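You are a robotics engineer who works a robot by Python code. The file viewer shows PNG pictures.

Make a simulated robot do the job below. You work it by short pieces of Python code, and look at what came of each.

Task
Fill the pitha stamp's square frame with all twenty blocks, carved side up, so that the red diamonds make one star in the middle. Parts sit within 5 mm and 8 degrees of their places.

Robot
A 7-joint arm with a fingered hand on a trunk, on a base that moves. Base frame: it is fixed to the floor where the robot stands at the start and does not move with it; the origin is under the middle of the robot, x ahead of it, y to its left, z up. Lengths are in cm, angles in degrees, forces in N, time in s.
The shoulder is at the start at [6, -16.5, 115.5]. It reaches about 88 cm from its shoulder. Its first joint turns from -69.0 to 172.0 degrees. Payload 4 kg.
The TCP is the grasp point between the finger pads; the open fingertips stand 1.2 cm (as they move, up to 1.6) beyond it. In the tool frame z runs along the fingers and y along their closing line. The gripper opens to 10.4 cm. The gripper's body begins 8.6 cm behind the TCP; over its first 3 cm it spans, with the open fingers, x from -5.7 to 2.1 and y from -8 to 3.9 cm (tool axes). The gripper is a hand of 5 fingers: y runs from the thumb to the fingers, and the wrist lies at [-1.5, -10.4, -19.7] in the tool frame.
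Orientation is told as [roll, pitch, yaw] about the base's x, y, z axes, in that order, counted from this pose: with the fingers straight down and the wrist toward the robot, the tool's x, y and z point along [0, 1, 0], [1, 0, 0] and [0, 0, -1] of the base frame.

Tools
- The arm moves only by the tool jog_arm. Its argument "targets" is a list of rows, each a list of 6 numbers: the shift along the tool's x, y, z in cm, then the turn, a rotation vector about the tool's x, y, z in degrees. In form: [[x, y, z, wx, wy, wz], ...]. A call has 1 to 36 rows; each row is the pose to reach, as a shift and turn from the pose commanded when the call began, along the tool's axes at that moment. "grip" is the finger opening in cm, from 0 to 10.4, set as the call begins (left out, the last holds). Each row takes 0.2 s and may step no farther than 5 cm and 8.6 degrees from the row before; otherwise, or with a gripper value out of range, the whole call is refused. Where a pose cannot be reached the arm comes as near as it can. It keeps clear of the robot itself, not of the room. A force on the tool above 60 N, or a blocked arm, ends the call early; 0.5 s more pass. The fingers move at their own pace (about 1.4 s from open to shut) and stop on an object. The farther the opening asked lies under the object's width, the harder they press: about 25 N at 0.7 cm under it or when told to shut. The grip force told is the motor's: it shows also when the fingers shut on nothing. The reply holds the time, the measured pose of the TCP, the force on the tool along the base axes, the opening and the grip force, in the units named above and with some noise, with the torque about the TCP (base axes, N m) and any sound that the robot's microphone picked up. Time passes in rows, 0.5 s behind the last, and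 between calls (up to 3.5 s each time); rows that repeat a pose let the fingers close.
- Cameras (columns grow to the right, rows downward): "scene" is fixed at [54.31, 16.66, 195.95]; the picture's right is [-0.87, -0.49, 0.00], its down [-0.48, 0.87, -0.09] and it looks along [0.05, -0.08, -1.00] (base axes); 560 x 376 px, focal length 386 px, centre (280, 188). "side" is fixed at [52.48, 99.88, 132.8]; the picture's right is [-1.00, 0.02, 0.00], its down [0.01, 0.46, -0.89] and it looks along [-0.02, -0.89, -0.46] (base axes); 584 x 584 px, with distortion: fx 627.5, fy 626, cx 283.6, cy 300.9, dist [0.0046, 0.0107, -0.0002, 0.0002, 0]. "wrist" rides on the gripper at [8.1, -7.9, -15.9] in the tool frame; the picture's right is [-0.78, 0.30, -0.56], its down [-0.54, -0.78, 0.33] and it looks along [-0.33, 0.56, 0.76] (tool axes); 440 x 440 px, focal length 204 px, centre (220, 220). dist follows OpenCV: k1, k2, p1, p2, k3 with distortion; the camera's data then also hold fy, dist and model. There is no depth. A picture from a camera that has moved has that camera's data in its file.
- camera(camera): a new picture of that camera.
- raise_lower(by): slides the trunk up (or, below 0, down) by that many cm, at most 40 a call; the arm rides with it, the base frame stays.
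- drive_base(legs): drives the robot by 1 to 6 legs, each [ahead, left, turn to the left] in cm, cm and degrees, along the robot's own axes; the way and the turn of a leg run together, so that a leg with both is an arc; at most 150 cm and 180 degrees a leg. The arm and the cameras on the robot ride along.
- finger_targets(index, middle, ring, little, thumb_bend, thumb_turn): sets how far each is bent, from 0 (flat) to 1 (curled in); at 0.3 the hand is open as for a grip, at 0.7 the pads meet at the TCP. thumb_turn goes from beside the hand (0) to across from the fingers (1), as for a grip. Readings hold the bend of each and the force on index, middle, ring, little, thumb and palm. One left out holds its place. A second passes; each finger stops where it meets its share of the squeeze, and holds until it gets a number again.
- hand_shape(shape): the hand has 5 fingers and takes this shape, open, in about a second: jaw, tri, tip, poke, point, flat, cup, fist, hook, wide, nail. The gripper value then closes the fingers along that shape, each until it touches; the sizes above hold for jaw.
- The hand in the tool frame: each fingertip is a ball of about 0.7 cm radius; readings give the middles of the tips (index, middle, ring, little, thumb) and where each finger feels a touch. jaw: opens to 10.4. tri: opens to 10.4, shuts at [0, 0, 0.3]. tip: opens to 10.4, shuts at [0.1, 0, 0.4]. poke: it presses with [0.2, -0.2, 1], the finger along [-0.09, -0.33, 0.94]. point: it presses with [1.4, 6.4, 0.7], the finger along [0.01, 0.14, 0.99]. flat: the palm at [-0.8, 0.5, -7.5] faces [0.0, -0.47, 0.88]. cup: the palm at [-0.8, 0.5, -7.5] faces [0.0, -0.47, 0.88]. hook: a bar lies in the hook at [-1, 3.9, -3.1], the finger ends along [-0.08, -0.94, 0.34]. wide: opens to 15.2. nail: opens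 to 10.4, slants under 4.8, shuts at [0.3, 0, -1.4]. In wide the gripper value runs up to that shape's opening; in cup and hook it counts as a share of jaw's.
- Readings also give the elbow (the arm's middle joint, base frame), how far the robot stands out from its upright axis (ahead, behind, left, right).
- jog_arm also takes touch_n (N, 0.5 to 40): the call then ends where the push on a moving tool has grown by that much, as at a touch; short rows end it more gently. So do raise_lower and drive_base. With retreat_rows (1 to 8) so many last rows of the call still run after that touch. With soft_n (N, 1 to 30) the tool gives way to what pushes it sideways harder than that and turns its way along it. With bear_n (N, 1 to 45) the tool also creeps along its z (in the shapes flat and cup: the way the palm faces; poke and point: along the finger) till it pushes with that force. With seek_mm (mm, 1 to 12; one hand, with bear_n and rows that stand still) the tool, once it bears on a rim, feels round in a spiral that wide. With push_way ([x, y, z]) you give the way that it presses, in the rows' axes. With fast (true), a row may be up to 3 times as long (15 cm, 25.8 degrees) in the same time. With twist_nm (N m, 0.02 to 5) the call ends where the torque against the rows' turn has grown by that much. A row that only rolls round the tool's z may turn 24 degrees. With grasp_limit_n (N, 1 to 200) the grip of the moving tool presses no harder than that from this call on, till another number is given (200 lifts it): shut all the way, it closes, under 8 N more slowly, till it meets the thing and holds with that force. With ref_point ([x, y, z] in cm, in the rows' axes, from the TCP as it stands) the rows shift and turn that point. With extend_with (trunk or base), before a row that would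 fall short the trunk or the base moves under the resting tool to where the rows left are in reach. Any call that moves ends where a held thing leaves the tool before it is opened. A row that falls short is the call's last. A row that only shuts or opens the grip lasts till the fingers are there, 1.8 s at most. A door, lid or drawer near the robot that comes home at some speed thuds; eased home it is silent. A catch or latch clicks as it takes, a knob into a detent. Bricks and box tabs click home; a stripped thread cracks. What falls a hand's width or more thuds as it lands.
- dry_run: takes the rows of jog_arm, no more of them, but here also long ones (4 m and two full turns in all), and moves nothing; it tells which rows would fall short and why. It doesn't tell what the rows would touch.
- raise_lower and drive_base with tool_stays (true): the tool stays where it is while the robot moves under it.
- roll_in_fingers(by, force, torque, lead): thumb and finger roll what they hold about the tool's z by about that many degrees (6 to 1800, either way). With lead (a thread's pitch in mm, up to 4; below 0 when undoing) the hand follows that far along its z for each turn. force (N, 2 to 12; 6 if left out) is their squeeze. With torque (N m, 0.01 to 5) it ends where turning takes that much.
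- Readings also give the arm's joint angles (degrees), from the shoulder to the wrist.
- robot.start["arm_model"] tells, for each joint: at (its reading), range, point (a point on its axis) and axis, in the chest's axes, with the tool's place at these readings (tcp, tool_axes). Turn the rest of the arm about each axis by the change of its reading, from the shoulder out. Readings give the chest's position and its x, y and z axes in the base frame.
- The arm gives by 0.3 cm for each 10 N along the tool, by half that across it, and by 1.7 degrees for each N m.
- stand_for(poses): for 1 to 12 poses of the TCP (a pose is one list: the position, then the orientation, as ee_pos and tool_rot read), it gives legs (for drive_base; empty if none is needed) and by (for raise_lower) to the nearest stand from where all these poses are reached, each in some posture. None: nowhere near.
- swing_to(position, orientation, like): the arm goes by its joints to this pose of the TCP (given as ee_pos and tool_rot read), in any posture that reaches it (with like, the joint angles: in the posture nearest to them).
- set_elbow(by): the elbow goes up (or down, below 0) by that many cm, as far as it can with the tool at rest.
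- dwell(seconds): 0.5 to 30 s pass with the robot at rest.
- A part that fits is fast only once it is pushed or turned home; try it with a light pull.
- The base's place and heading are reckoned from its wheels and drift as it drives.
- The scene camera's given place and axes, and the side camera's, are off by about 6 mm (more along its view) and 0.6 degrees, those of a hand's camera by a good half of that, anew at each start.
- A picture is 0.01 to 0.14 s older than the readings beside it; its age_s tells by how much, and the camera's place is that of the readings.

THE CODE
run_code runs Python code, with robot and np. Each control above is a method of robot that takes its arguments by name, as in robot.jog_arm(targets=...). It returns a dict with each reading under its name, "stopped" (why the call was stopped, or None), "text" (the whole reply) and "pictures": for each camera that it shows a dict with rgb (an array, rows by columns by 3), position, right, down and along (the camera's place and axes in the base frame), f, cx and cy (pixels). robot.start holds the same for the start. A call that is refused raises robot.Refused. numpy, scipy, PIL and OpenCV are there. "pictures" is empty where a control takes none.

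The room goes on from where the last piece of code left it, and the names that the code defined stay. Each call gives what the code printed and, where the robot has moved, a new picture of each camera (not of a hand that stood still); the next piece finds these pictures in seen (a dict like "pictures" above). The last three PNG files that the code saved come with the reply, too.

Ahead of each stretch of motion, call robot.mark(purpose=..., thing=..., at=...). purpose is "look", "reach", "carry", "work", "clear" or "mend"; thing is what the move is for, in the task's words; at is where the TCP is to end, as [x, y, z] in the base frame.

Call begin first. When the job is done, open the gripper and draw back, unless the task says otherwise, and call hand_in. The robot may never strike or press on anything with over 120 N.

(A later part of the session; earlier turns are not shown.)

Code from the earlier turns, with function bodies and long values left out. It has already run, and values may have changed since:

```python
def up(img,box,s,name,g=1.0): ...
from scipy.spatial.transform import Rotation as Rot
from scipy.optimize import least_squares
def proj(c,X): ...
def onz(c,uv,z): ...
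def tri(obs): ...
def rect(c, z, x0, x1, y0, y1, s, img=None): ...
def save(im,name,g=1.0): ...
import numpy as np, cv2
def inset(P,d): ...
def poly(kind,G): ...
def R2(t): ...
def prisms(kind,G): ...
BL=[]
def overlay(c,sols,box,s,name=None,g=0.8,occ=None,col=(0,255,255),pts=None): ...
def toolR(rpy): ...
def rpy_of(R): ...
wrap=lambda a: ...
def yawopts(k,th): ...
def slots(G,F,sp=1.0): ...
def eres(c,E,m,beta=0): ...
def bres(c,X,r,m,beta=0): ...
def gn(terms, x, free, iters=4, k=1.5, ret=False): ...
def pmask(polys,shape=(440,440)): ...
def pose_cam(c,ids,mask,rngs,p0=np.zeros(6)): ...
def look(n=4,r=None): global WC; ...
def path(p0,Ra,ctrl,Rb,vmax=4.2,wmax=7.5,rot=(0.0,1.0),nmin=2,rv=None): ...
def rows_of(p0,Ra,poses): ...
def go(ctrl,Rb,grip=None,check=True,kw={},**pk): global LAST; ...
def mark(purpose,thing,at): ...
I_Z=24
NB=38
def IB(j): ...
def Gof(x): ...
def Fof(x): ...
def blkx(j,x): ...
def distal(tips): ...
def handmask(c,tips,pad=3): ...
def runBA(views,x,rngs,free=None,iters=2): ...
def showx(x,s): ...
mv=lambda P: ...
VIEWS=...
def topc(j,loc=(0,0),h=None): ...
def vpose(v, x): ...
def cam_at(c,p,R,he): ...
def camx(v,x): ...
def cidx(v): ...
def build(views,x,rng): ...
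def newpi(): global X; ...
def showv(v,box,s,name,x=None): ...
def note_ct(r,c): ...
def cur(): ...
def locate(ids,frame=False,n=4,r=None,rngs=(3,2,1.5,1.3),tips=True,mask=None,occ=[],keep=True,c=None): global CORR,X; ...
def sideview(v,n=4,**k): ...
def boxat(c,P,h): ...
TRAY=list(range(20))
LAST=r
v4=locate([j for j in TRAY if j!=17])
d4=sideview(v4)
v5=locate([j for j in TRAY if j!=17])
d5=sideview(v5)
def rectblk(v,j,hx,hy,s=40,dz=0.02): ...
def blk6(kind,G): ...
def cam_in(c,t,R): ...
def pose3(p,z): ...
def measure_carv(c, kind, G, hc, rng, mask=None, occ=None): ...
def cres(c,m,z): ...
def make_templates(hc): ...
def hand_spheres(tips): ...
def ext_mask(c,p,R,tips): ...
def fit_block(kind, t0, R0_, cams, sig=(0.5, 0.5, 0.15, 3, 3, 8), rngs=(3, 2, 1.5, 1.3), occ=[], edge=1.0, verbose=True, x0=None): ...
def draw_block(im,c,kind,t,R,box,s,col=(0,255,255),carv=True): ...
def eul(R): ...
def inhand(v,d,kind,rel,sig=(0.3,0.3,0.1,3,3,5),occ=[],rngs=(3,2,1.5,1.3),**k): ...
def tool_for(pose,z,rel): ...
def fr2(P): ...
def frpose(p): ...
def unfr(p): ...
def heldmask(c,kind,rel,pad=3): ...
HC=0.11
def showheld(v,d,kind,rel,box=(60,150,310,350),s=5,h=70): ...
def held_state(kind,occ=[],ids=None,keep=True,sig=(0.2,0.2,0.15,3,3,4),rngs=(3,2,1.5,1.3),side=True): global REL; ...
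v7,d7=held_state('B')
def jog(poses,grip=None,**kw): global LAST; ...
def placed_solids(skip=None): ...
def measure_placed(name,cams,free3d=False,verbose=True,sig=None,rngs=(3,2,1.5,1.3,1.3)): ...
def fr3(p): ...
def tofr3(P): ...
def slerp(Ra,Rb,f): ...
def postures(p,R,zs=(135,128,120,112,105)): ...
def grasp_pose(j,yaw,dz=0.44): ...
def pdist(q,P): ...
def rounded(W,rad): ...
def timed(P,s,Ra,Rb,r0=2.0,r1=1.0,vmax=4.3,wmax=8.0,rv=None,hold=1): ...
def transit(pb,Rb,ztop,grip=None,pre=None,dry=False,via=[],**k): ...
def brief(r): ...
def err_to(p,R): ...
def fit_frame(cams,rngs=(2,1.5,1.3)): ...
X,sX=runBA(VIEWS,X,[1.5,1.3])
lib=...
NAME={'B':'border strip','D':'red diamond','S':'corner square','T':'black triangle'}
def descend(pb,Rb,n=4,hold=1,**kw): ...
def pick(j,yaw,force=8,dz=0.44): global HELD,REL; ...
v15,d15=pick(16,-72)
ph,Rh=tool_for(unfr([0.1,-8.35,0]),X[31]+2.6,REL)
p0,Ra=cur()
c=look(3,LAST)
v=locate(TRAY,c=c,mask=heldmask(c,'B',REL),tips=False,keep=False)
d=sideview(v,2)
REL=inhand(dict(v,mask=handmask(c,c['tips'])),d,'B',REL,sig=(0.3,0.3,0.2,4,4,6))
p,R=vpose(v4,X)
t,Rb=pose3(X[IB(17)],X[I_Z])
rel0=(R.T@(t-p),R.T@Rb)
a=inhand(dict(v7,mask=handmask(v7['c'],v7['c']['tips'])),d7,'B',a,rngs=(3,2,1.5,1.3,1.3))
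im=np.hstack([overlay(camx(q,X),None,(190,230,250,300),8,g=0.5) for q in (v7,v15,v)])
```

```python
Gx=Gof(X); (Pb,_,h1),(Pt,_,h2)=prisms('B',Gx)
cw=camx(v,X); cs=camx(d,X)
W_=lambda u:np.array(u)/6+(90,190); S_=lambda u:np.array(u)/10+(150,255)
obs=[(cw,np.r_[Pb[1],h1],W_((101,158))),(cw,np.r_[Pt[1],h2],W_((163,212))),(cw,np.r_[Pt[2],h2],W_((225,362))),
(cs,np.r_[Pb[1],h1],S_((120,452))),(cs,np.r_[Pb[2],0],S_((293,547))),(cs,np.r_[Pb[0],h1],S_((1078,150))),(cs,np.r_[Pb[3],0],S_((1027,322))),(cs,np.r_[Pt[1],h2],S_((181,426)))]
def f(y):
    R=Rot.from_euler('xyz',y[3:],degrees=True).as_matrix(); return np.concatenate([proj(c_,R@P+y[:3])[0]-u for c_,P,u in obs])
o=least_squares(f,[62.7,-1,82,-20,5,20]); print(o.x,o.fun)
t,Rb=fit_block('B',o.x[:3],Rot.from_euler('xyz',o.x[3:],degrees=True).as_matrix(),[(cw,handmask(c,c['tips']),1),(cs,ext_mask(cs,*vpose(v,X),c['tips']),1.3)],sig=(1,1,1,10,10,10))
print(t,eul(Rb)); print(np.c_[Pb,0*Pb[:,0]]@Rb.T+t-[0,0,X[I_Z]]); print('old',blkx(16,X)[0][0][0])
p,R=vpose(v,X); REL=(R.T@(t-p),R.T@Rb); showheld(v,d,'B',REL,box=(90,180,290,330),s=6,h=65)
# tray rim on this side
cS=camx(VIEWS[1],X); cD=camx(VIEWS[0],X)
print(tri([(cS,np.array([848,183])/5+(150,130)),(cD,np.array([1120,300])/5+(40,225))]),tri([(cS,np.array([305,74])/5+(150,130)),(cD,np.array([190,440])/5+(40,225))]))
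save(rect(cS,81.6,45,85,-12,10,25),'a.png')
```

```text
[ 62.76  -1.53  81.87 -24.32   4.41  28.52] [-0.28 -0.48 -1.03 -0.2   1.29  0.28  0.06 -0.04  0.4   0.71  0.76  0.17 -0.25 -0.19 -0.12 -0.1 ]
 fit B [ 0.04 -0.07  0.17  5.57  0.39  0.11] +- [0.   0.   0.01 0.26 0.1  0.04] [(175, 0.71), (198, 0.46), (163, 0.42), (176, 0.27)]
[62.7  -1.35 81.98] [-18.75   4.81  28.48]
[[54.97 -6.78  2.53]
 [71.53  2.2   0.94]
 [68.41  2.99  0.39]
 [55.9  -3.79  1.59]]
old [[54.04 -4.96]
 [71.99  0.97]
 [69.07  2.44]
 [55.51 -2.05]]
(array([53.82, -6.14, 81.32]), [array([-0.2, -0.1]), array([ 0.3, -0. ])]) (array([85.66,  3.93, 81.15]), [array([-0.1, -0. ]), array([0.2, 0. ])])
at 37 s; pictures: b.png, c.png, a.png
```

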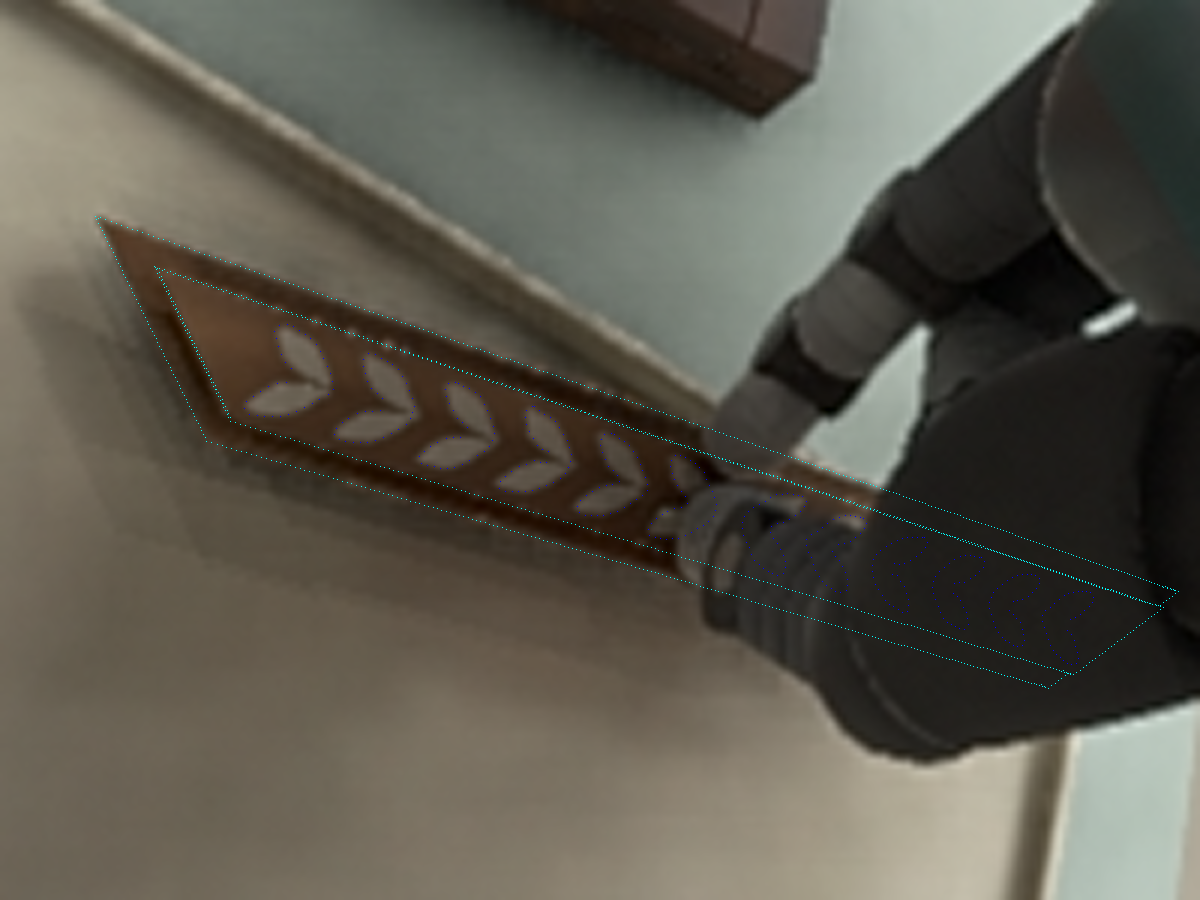

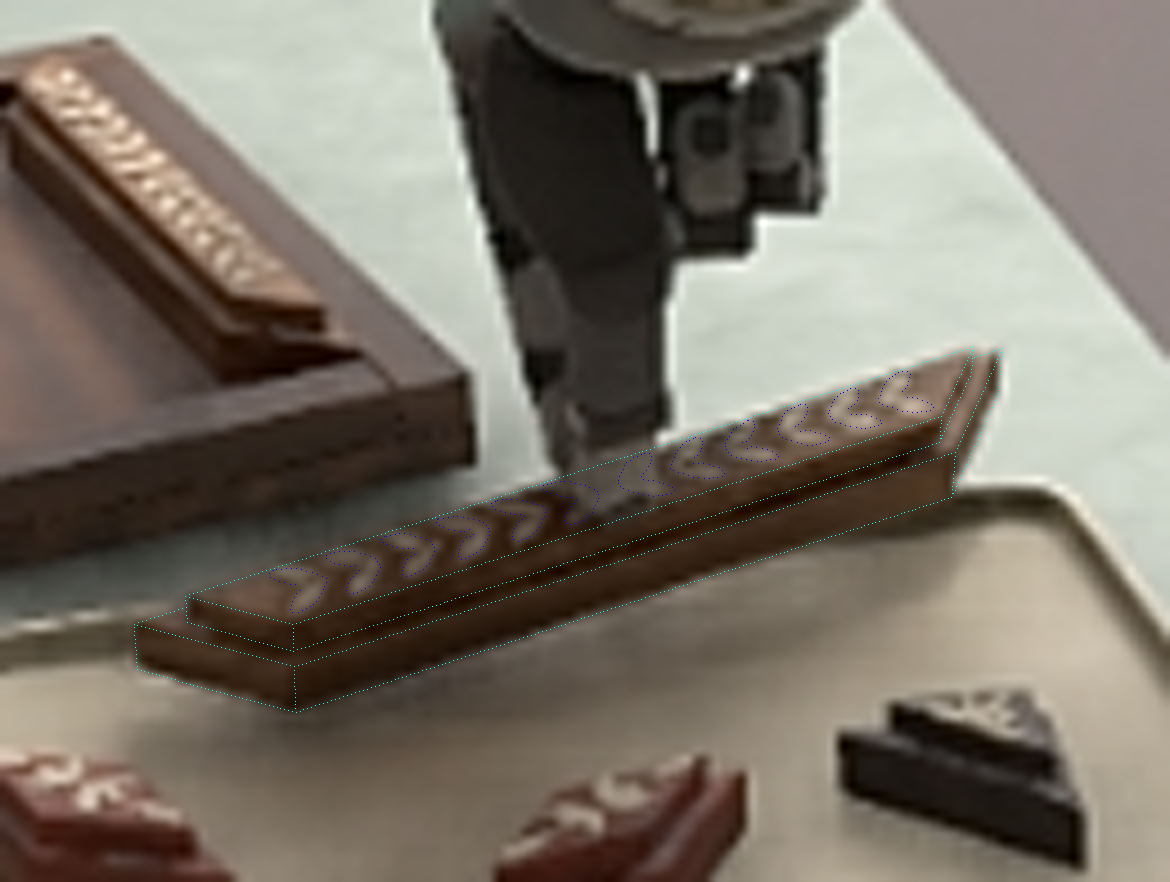

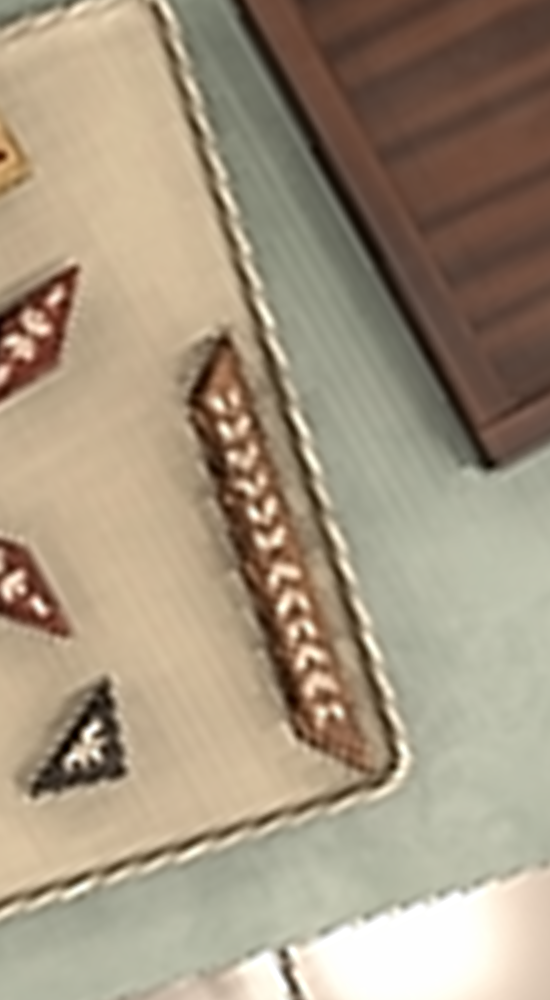

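```python
p0,Ra=cur(); e=rpy_of(Ra); print(e)
for dx,dy,de in [(0.8,2.2,(0,0,0)),(1.5,2.2,(0,0,0)),(1.5,2.2,(0,6,0)),(1.5,2.2,(0,-6,0)),(1.5,2.2,(4,0,0)),(1.5,2.2,(-4,0,0)),(1.5,2.5,(0,0,3))]:
    R1=toolR(e+de); poses=[(p0+[dx*f,dy*f,z],slerp(Ra,R1,f)) for f,z in [(0.15,0),(0.45,0),(0.8,-0.1),(1,-0.3),(1,-0.7),(1,-1.0),(1,-1.6)]]
    print(dx,dy,de,robot.dry_run(targets=rows_of(p0,Ra,poses))['text'].split('fingertips at')[0][:330])
```

```text
[ -0.17   0.31 -71.53]
0.8 2.2 (0, 0, 0) would fall short: row 7 (row 7: joint 3, 7 at its end (1 is at the shoulder); short by 0.7 cm and 0.0 degrees; another posture of the arm reaches the last pose; with extend_with the robot looks for a place from which the rows are in reach)

1.5 2.2 (0, 0, 0) every row is in reach

1.5 2.2 (0, 6, 0) every row is in reach

1.5 2.2 (0, -6, 0) would fall short: row 3, 4, 5, 6, 7 (row 3: joint 3, 7 at its end (1 is at the shoulder); short by 1.0 cm and 2.0 degrees; another posture of the arm reaches the last pose; with extend_with the robot looks for a place from which the rows are in reach)

1.5 2.2 (4, 0, 0) would fall short: row 3, 4, 5, 6, 7 (row 3: joint 3, 7 at its end (1 is at the shoulder); short by 0.5 cm and 1.0 degrees; another posture of the arm reaches the last pose; with extend_with the robot looks for a place from which the rows are in reach)

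1.5 2.2 (-4, 0, 0) every row is in reach

1.5 2.5 (0, 0, 3) every row is in reach
at 37 s; pictures: scene, wrist, side
```

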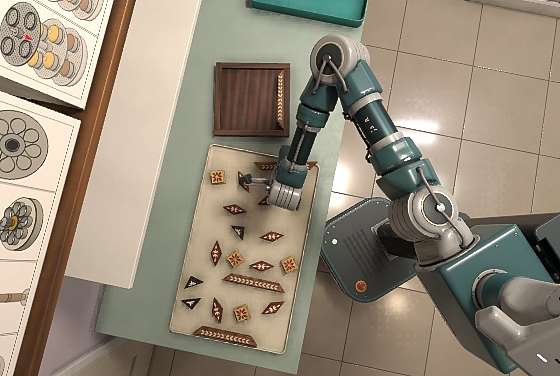

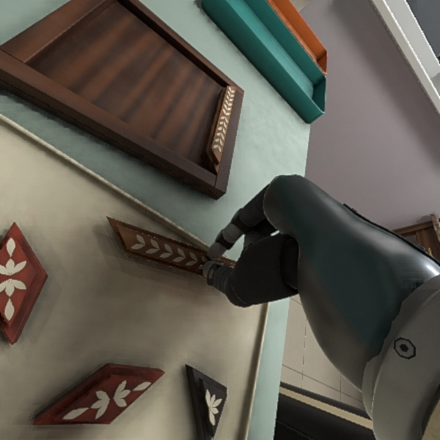

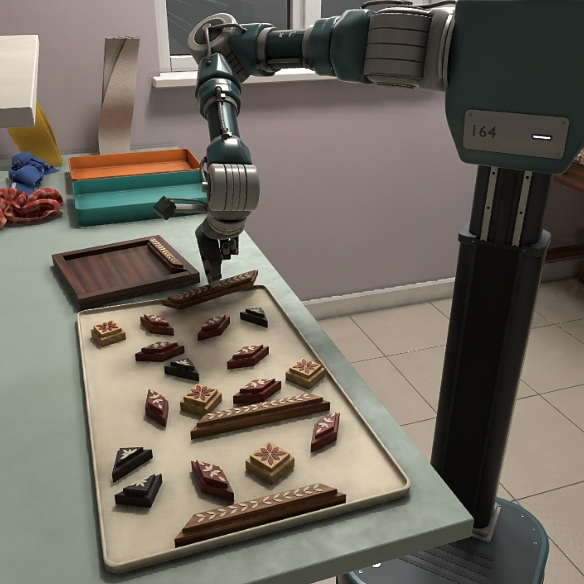

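```python
R1=toolR(e+(0,5,0)); poses=[(p0+[1.5*f,2.3*f,z],slerp(Ra,R1,f)) for f,z in [(0.15,0),(0.45,0),(0.8,-0.1),(1,-0.3),(1,-0.7),(1,-1.0)]]
mark('mend','border strip',poses[-1][0])
r=jog(poses); p1,R1=cur(); r=jog([(p1,R1)]*2,grip=3.4)
v=locate(TRAY,tips=False,keep=False); d=sideview(v,3); p,R=vpose(v,X)
cams=[(camx(v,X),v['mask'],1),(camx(d,X),ext_mask(camx(d,X),p,R,v['c']['tips']),1.3)]
up(v['c']['rgb'],(90,190,290,330),6,'a.png',0.6); up(d['c']['rgb'],(140,255,280,330),9,'b.png',0.6)
```

```text
6 rows
  t 39.0   F [-0.4, -0.9, -0.4]  gap 0.72 ff 6.3 7.3 q [  93.   96. -132.  125.   58.  -90.  170.] elb [ 61. -18. 122.] chz 123.25
   ['touch: [[0.13, 0.15, 0.44], -, -, -, [-0.34, -1.05, 1.01]]']
2 rows
  t 40.6   F [-0.1, 0.5, 0.4] [-0.1, 0.03, 0.01] gap 3.46 ff 0.0 0.0 q [  93.   96. -132.  125.   58.  -90.  170.] elb [ 61. -18. 122.] chz 123.23
locate [-0.06 -0.09 -0.14  0.33  0.2  -0.15] +- [0.   0.   0.01 0.04 0.04 0.01] med 0.41 n 615
at 41 s; pictures: scene, wrist, side, a.png, b.png
```

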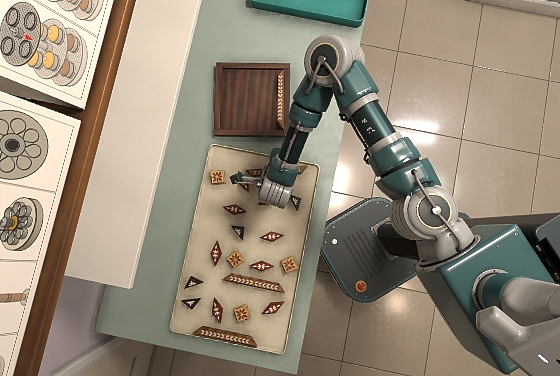

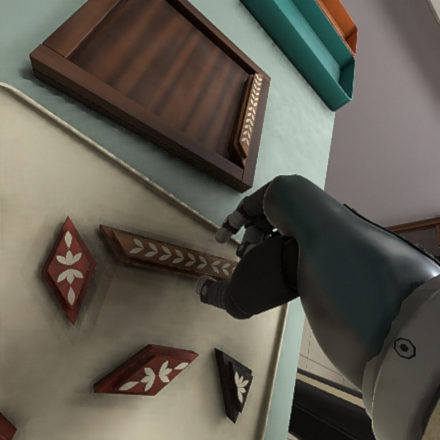

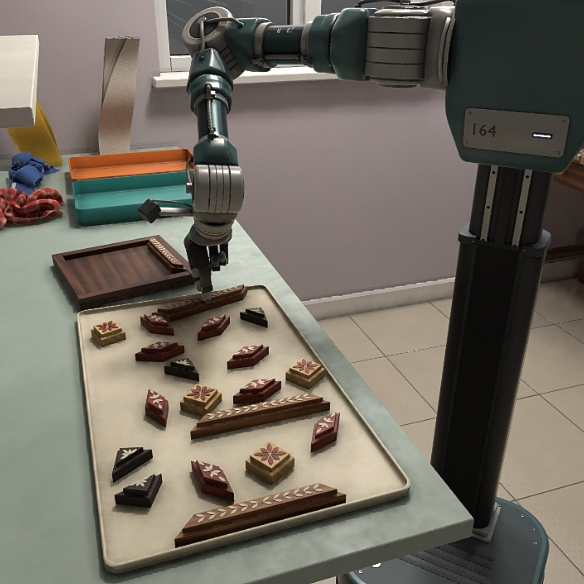

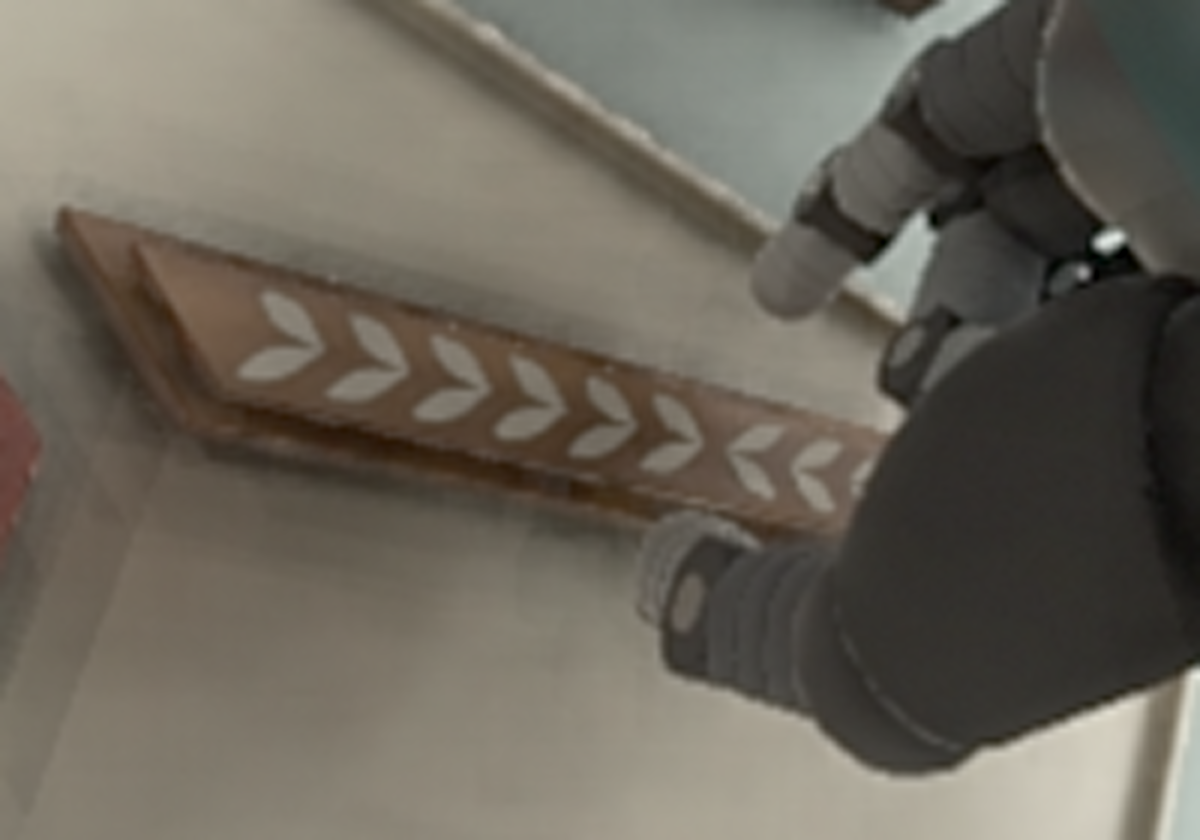

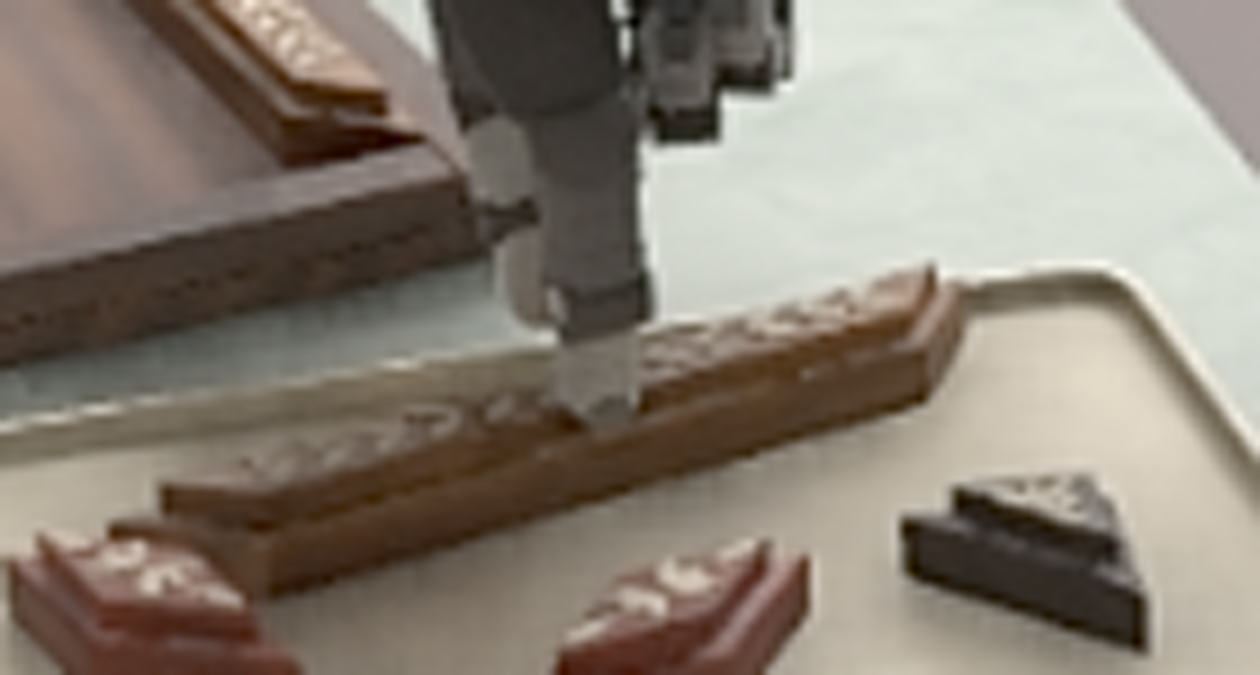

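```python
lib=r'''
IBX={}
def IB(j): return IBX[j] if j in IBX else list(range(NB+3*j,NB+3*j+3))
def new_block(old,pose):
    global X
    j=len(BL); BL.append([BL[old][0],np.array(pose)]); X=np.r_[X,pose]; IBX[j]=list(range(len(X)-3,len(X))); return j
PITCH={'B':-2.5,'D':-2.0,'T':-2.0,'S':-1.5}
def grasp_pose(j,yaw,dz=0.30):
    b=X[IB(j)]; k=BL[j][0]; y=min(yawopts(k,b[2]),key=lambda a:abs(wrap(a-yaw))); c=b[:2].copy()
    if k=='T':
        P=inset(poly('T',Gof(X)),X[21]); c=c+R2(b[2])@[0,(P[0,1]+P[2,1])/2]
    R=toolR([0,PITCH[k],y]); return np.r_[c,X[I_Z]+X[23]]-R@[0.05,-0.1,dz],R
def pick(j,yaw,force=8,dz=0.30,n=4):
    global REL,HELD
    k=BL[j][0]; pg,Rg=grasp_pose(j,yaw,dz)
    descend(pg,Rg,n=n); v=locate(TRAY,n=3,frame=len(TRAY)<8,occ=placed_solids()); e=err_to(pg,Rg); p0,Ra=cur()
    if np.abs(e).max()>0.45: raise RuntimeError('off target')
    jog([(pg,Rg) if np.abs(e).max()>0.05 else (p0,Ra)]*(6 if np.abs(e).max()>0.05 else 2),grip=0,grasp_limit_n=force)
    TRAY.remove(j); HELD=j
    c=look(3,LAST); t,Rb=pose3(X[IB(j)],X[I_Z]); rel=(Rg.T@(t-pg),Rg.T@Rb)
    v=locate(TRAY,c=c,mask=heldmask(c,k,rel),tips=False,keep=False,frame=len(TRAY)<8,occ=placed_solids()); d=sideview(v,2); err_to(pg,Rg)
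    p,R=vpose(v,X); rel=(R.T@(t-p),R.T@Rb)
    REL=inhand(dict(v,mask=handmask(c,c['tips'])),d,k,rel,sig=(0.3,0.3,0.05,2,2,6))
    showheld(v,d,k,REL,box=(90,180,290,330) if k=='B' else (160,215,280,315),s=6 if k=='B' else 9,h=40)
    return v,d
def tray_check(k,sig=(0.3,0.3,0.2,4,4,6)):
    global REL
    c=look(3,LAST); v=locate(TRAY,c=c,mask=heldmask(c,k,REL),tips=False,keep=False,frame=len(TRAY)<8,occ=placed_solids()); d=sideview(v,2)
    REL=inhand(dict(v,mask=handmask(c,c['tips'])),d,k,REL,sig=sig,rngs=(4,3,2,1.5,1.3))
    showheld(v,d,k,REL,box=(90,180,290,330) if k=='B' else (160,215,280,315),s=6 if k=='B' else 9,h=40); return v,d
'''
open('lib24.py','w').write(lib); exec(lib)
cw=cams[0][0]; a=onz(cw,np.array((66,208))/6+(90,190),X[I_Z]+h1)[:2]; b=onz(cams[1][0],np.array((965,287))/9+(140,255),X[I_Z]+h1)[:2]
th=np.degrees(np.arctan2(*(a-b)[::-1])); c0=a-R2(th)@Pb[1]; print(c0,th)
t,Rb=fit_block('B',*pose3(np.r_[c0,th],X[I_Z]),cams,sig=(1,1,0.3,5,5,5),rngs=(4,3,2,1.5,1.3,1.3)); print(t,eul(Rb))
t,Rb=fit_block('B',*pose3(np.r_[t[:2],eul(Rb)[2]],X[I_Z]),cams,sig=(1,1,0.002,0.02,0.02,5)); j=new_block(16,np.r_[t[:2],eul(Rb)[2]]); TRAY.append(j); print(j,X[IB(j)])
pg,Rg=grasp_pose(j,-62); err_to(pg,Rg); p0,Ra=cur(); print(robot.dry_run(targets=rows_of(p0,Ra,[((p0+pg)/2,slerp(Ra,Rg,0.5)),(pg,Rg),(pg-[0,0,0.3],Rg)]))['text'][:200])
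```

```text
[64.03  1.61] 32.047427283853125
 fit B [ 0.07 -0.2  -0.04  0.76  0.49  0.85] +- [0.   0.   0.01 0.18 0.09 0.04] [(231, 0.41), (289, 0.48), (154, 0.42), (77, 0.27)]
[64.16  1.49 80.59] [ 0.76  0.49 32.9 ]
 fit B [ 0.03 -0.02 -0.    0.01  0.    0.09] +- [0.   0.   0.   0.02 0.02 0.03] [(235, 0.45), (289, 0.48), (160, 0.51), (81, 0.21)]
20 [64.2   1.5  32.98]
  error in tool axes [-0.01  0.52 -0.76] [ 8.16  0.19 14.65]
every row is in reach
fingertips at the last pose, as now bent (base frame): [[65.5, -0.6, 82.4], [63.2, 1.6, 87.5], [61.6, 0.9, 88.2], [60.6, 0.4, 88.8], [62.8, 3.5, 82.2]]
at 41 s; pictures: scene, wrist, side
```

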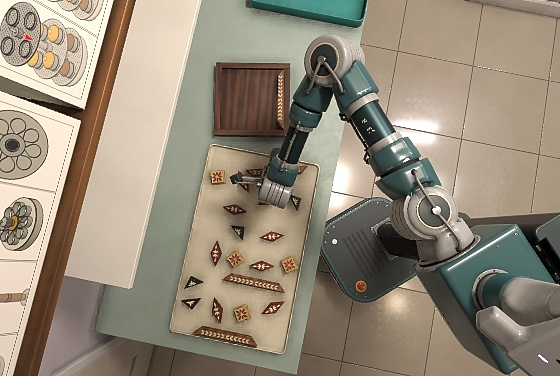

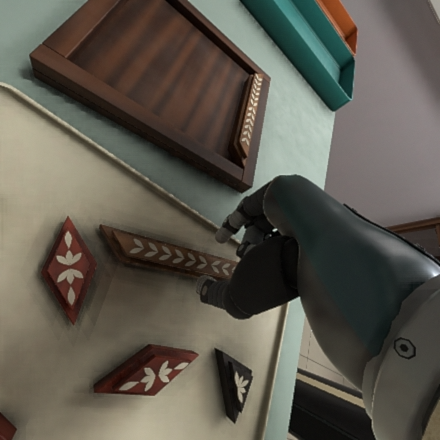

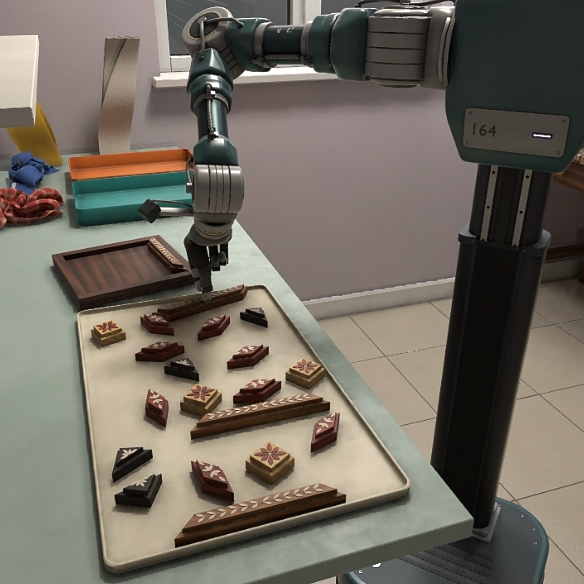

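```python
mark('mend','border strip',pg)
v16,d16=pick(20,-57,n=6)
```

```text
7 rows
  t 42.5   F [-0.3, 0.6, -0.1]  gap 3.48 ff 0.0 0.0 q [  88.   88. -135.  127.   49.  -94.  169.] elb [ 63. -14. 122.] chz 122.99
locate [-0.05 -0.09  0.02 -0.05 -0.01 -0.  ] +- [0.   0.   0.01 0.05 0.02 0.01] med 0.52 n 912
  error in tool axes [-0.01 -0.    0.07] [-0.36 -0.11 -0.12]
6 rows
  t 44.1   F [-0.7, -0.2, 0.5] [-0.12, 0.15, 0.3] gap 1.54 ff 6.5 6.8 q [  88.   88. -134.  128.   49.  -94.  169.] elb [ 63. -14. 122.] chz 122.98
   ['touch: [[0.06, 0.92, 0.31], -, -, -, [0.04, -0.72, 0.32]]']
locate [-0.05 -0.04 -0.1  -0.02 -0.01  0.02] +- [0.   0.   0.01 0.07 0.03 0.01] med 0.57 n 722
  error in tool axes [ 0.01 -0.    0.01] [-0.32 -0.13 -0.11]
 fit B [ 0.01 -0.15  0.03 -0.35  0.25  0.3 ] +- [0.   0.01 0.01 0.26 0.1  0.08] [(170, 0.36), (225, 0.4), (144, 0.51), (72, 0.29)]
 block at [64.29  1.37 80.65] [-0.35  0.25 33.28]  top centre in tool [0.06 0.05 0.27]
at 44 s; pictures: scene, wrist, side, b.png, c.png
```

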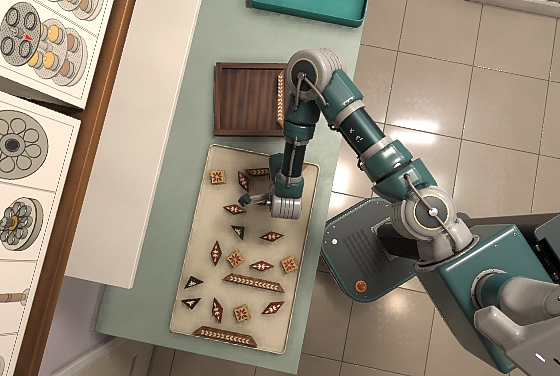

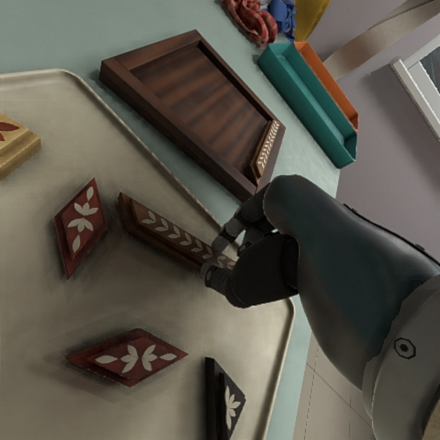

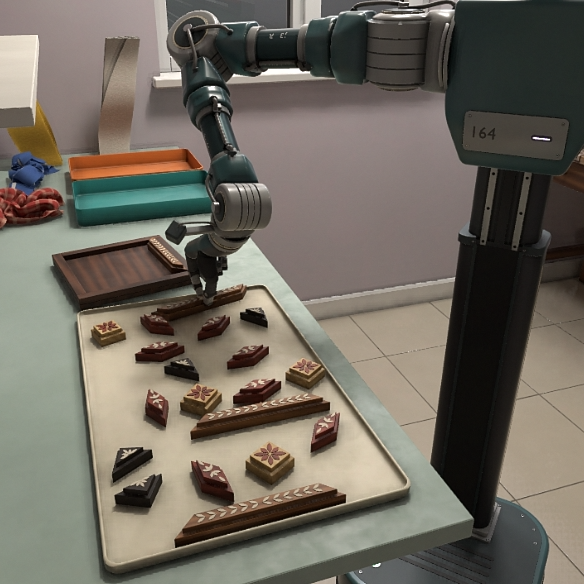

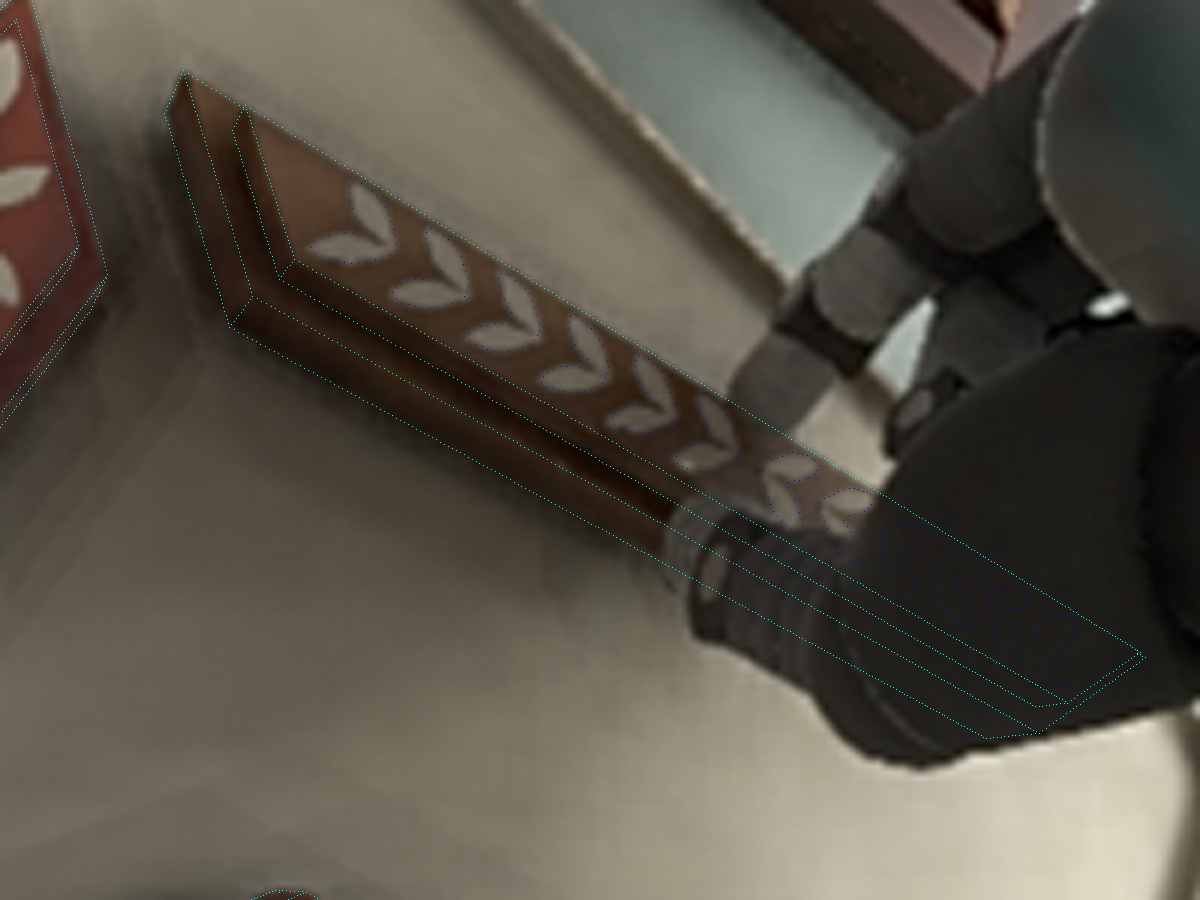

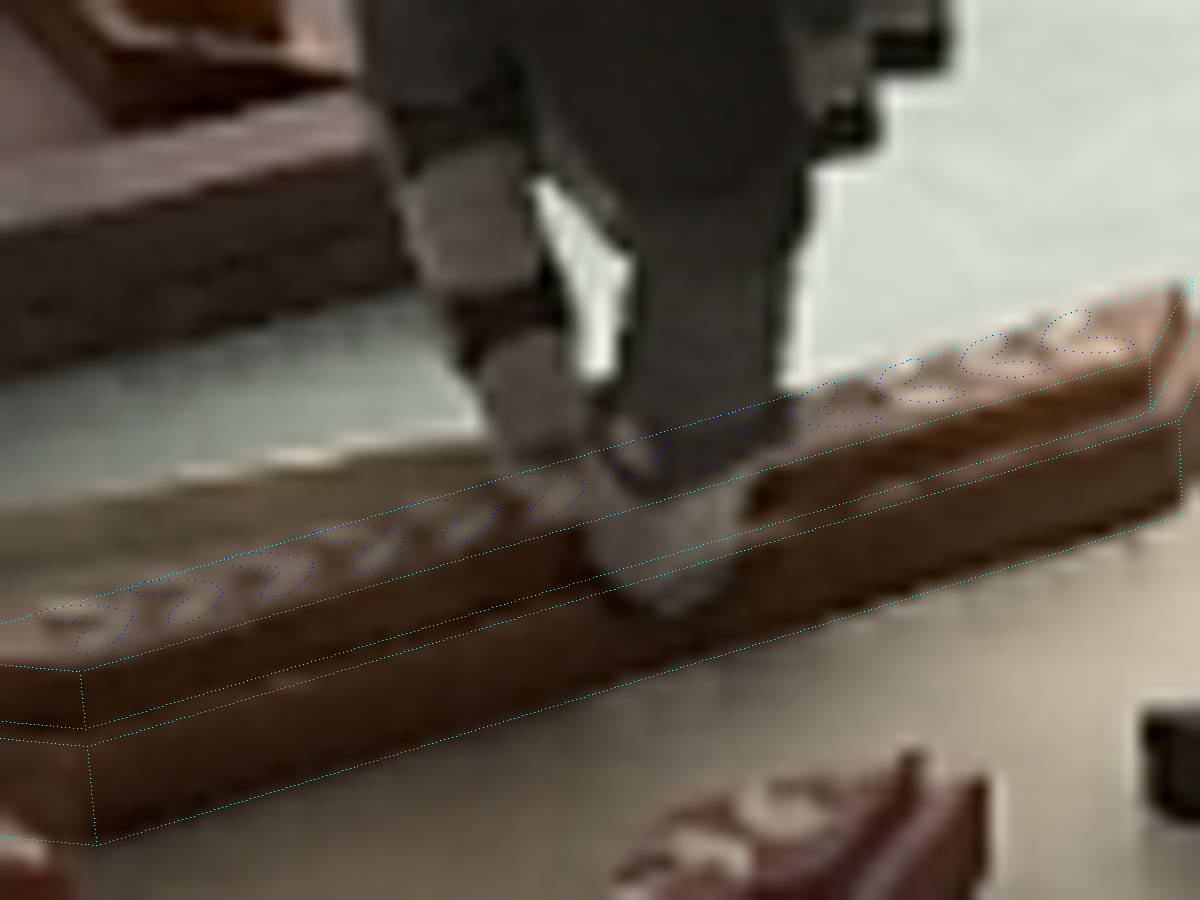

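```python
ph,Rh=tool_for(unfr([0.1,-8.35,0]),X[31]+2.4,REL); mark('carry','border strip',ph)
p0,Ra=cur(); r=jog([(p0+[0,0,z],Ra) for z in (0.4,1.0,1.5)])
v,d=tray_check('B')
```

```text
3 rows
  t 45.1   F [-0.1, 0.0, -0.8]  gap 1.39 ff 6.6 6.8 q [  90.   90. -132.  130.   49.  -97.  167.] elb [ 63. -16. 122.] chz 122.99
   ['touch: [[0.11, 0.94, 0.45], -, -, -, [0.08, -0.69, 0.39]]']
locate [-0.08 -0.12  0.05  0.05 -0.04 -0.03] +- [0.   0.   0.01 0.07 0.03 0.01] med 0.48 n 682
 fit B [ 0.03 -0.05 -0.02 -0.67 -0.52  1.52] +- [0.   0.01 0.01 0.18 0.09 0.07] [(224, 0.31), (216, 0.44), (143, 0.42), (70, 0.21)]
 block at [64.28  1.3  82.23] [-1.08 -0.2  34.79]  top centre in tool [0.08 0.09 0.29]
at 45 s; pictures: scene, wrist, side, b.png, c.png
```

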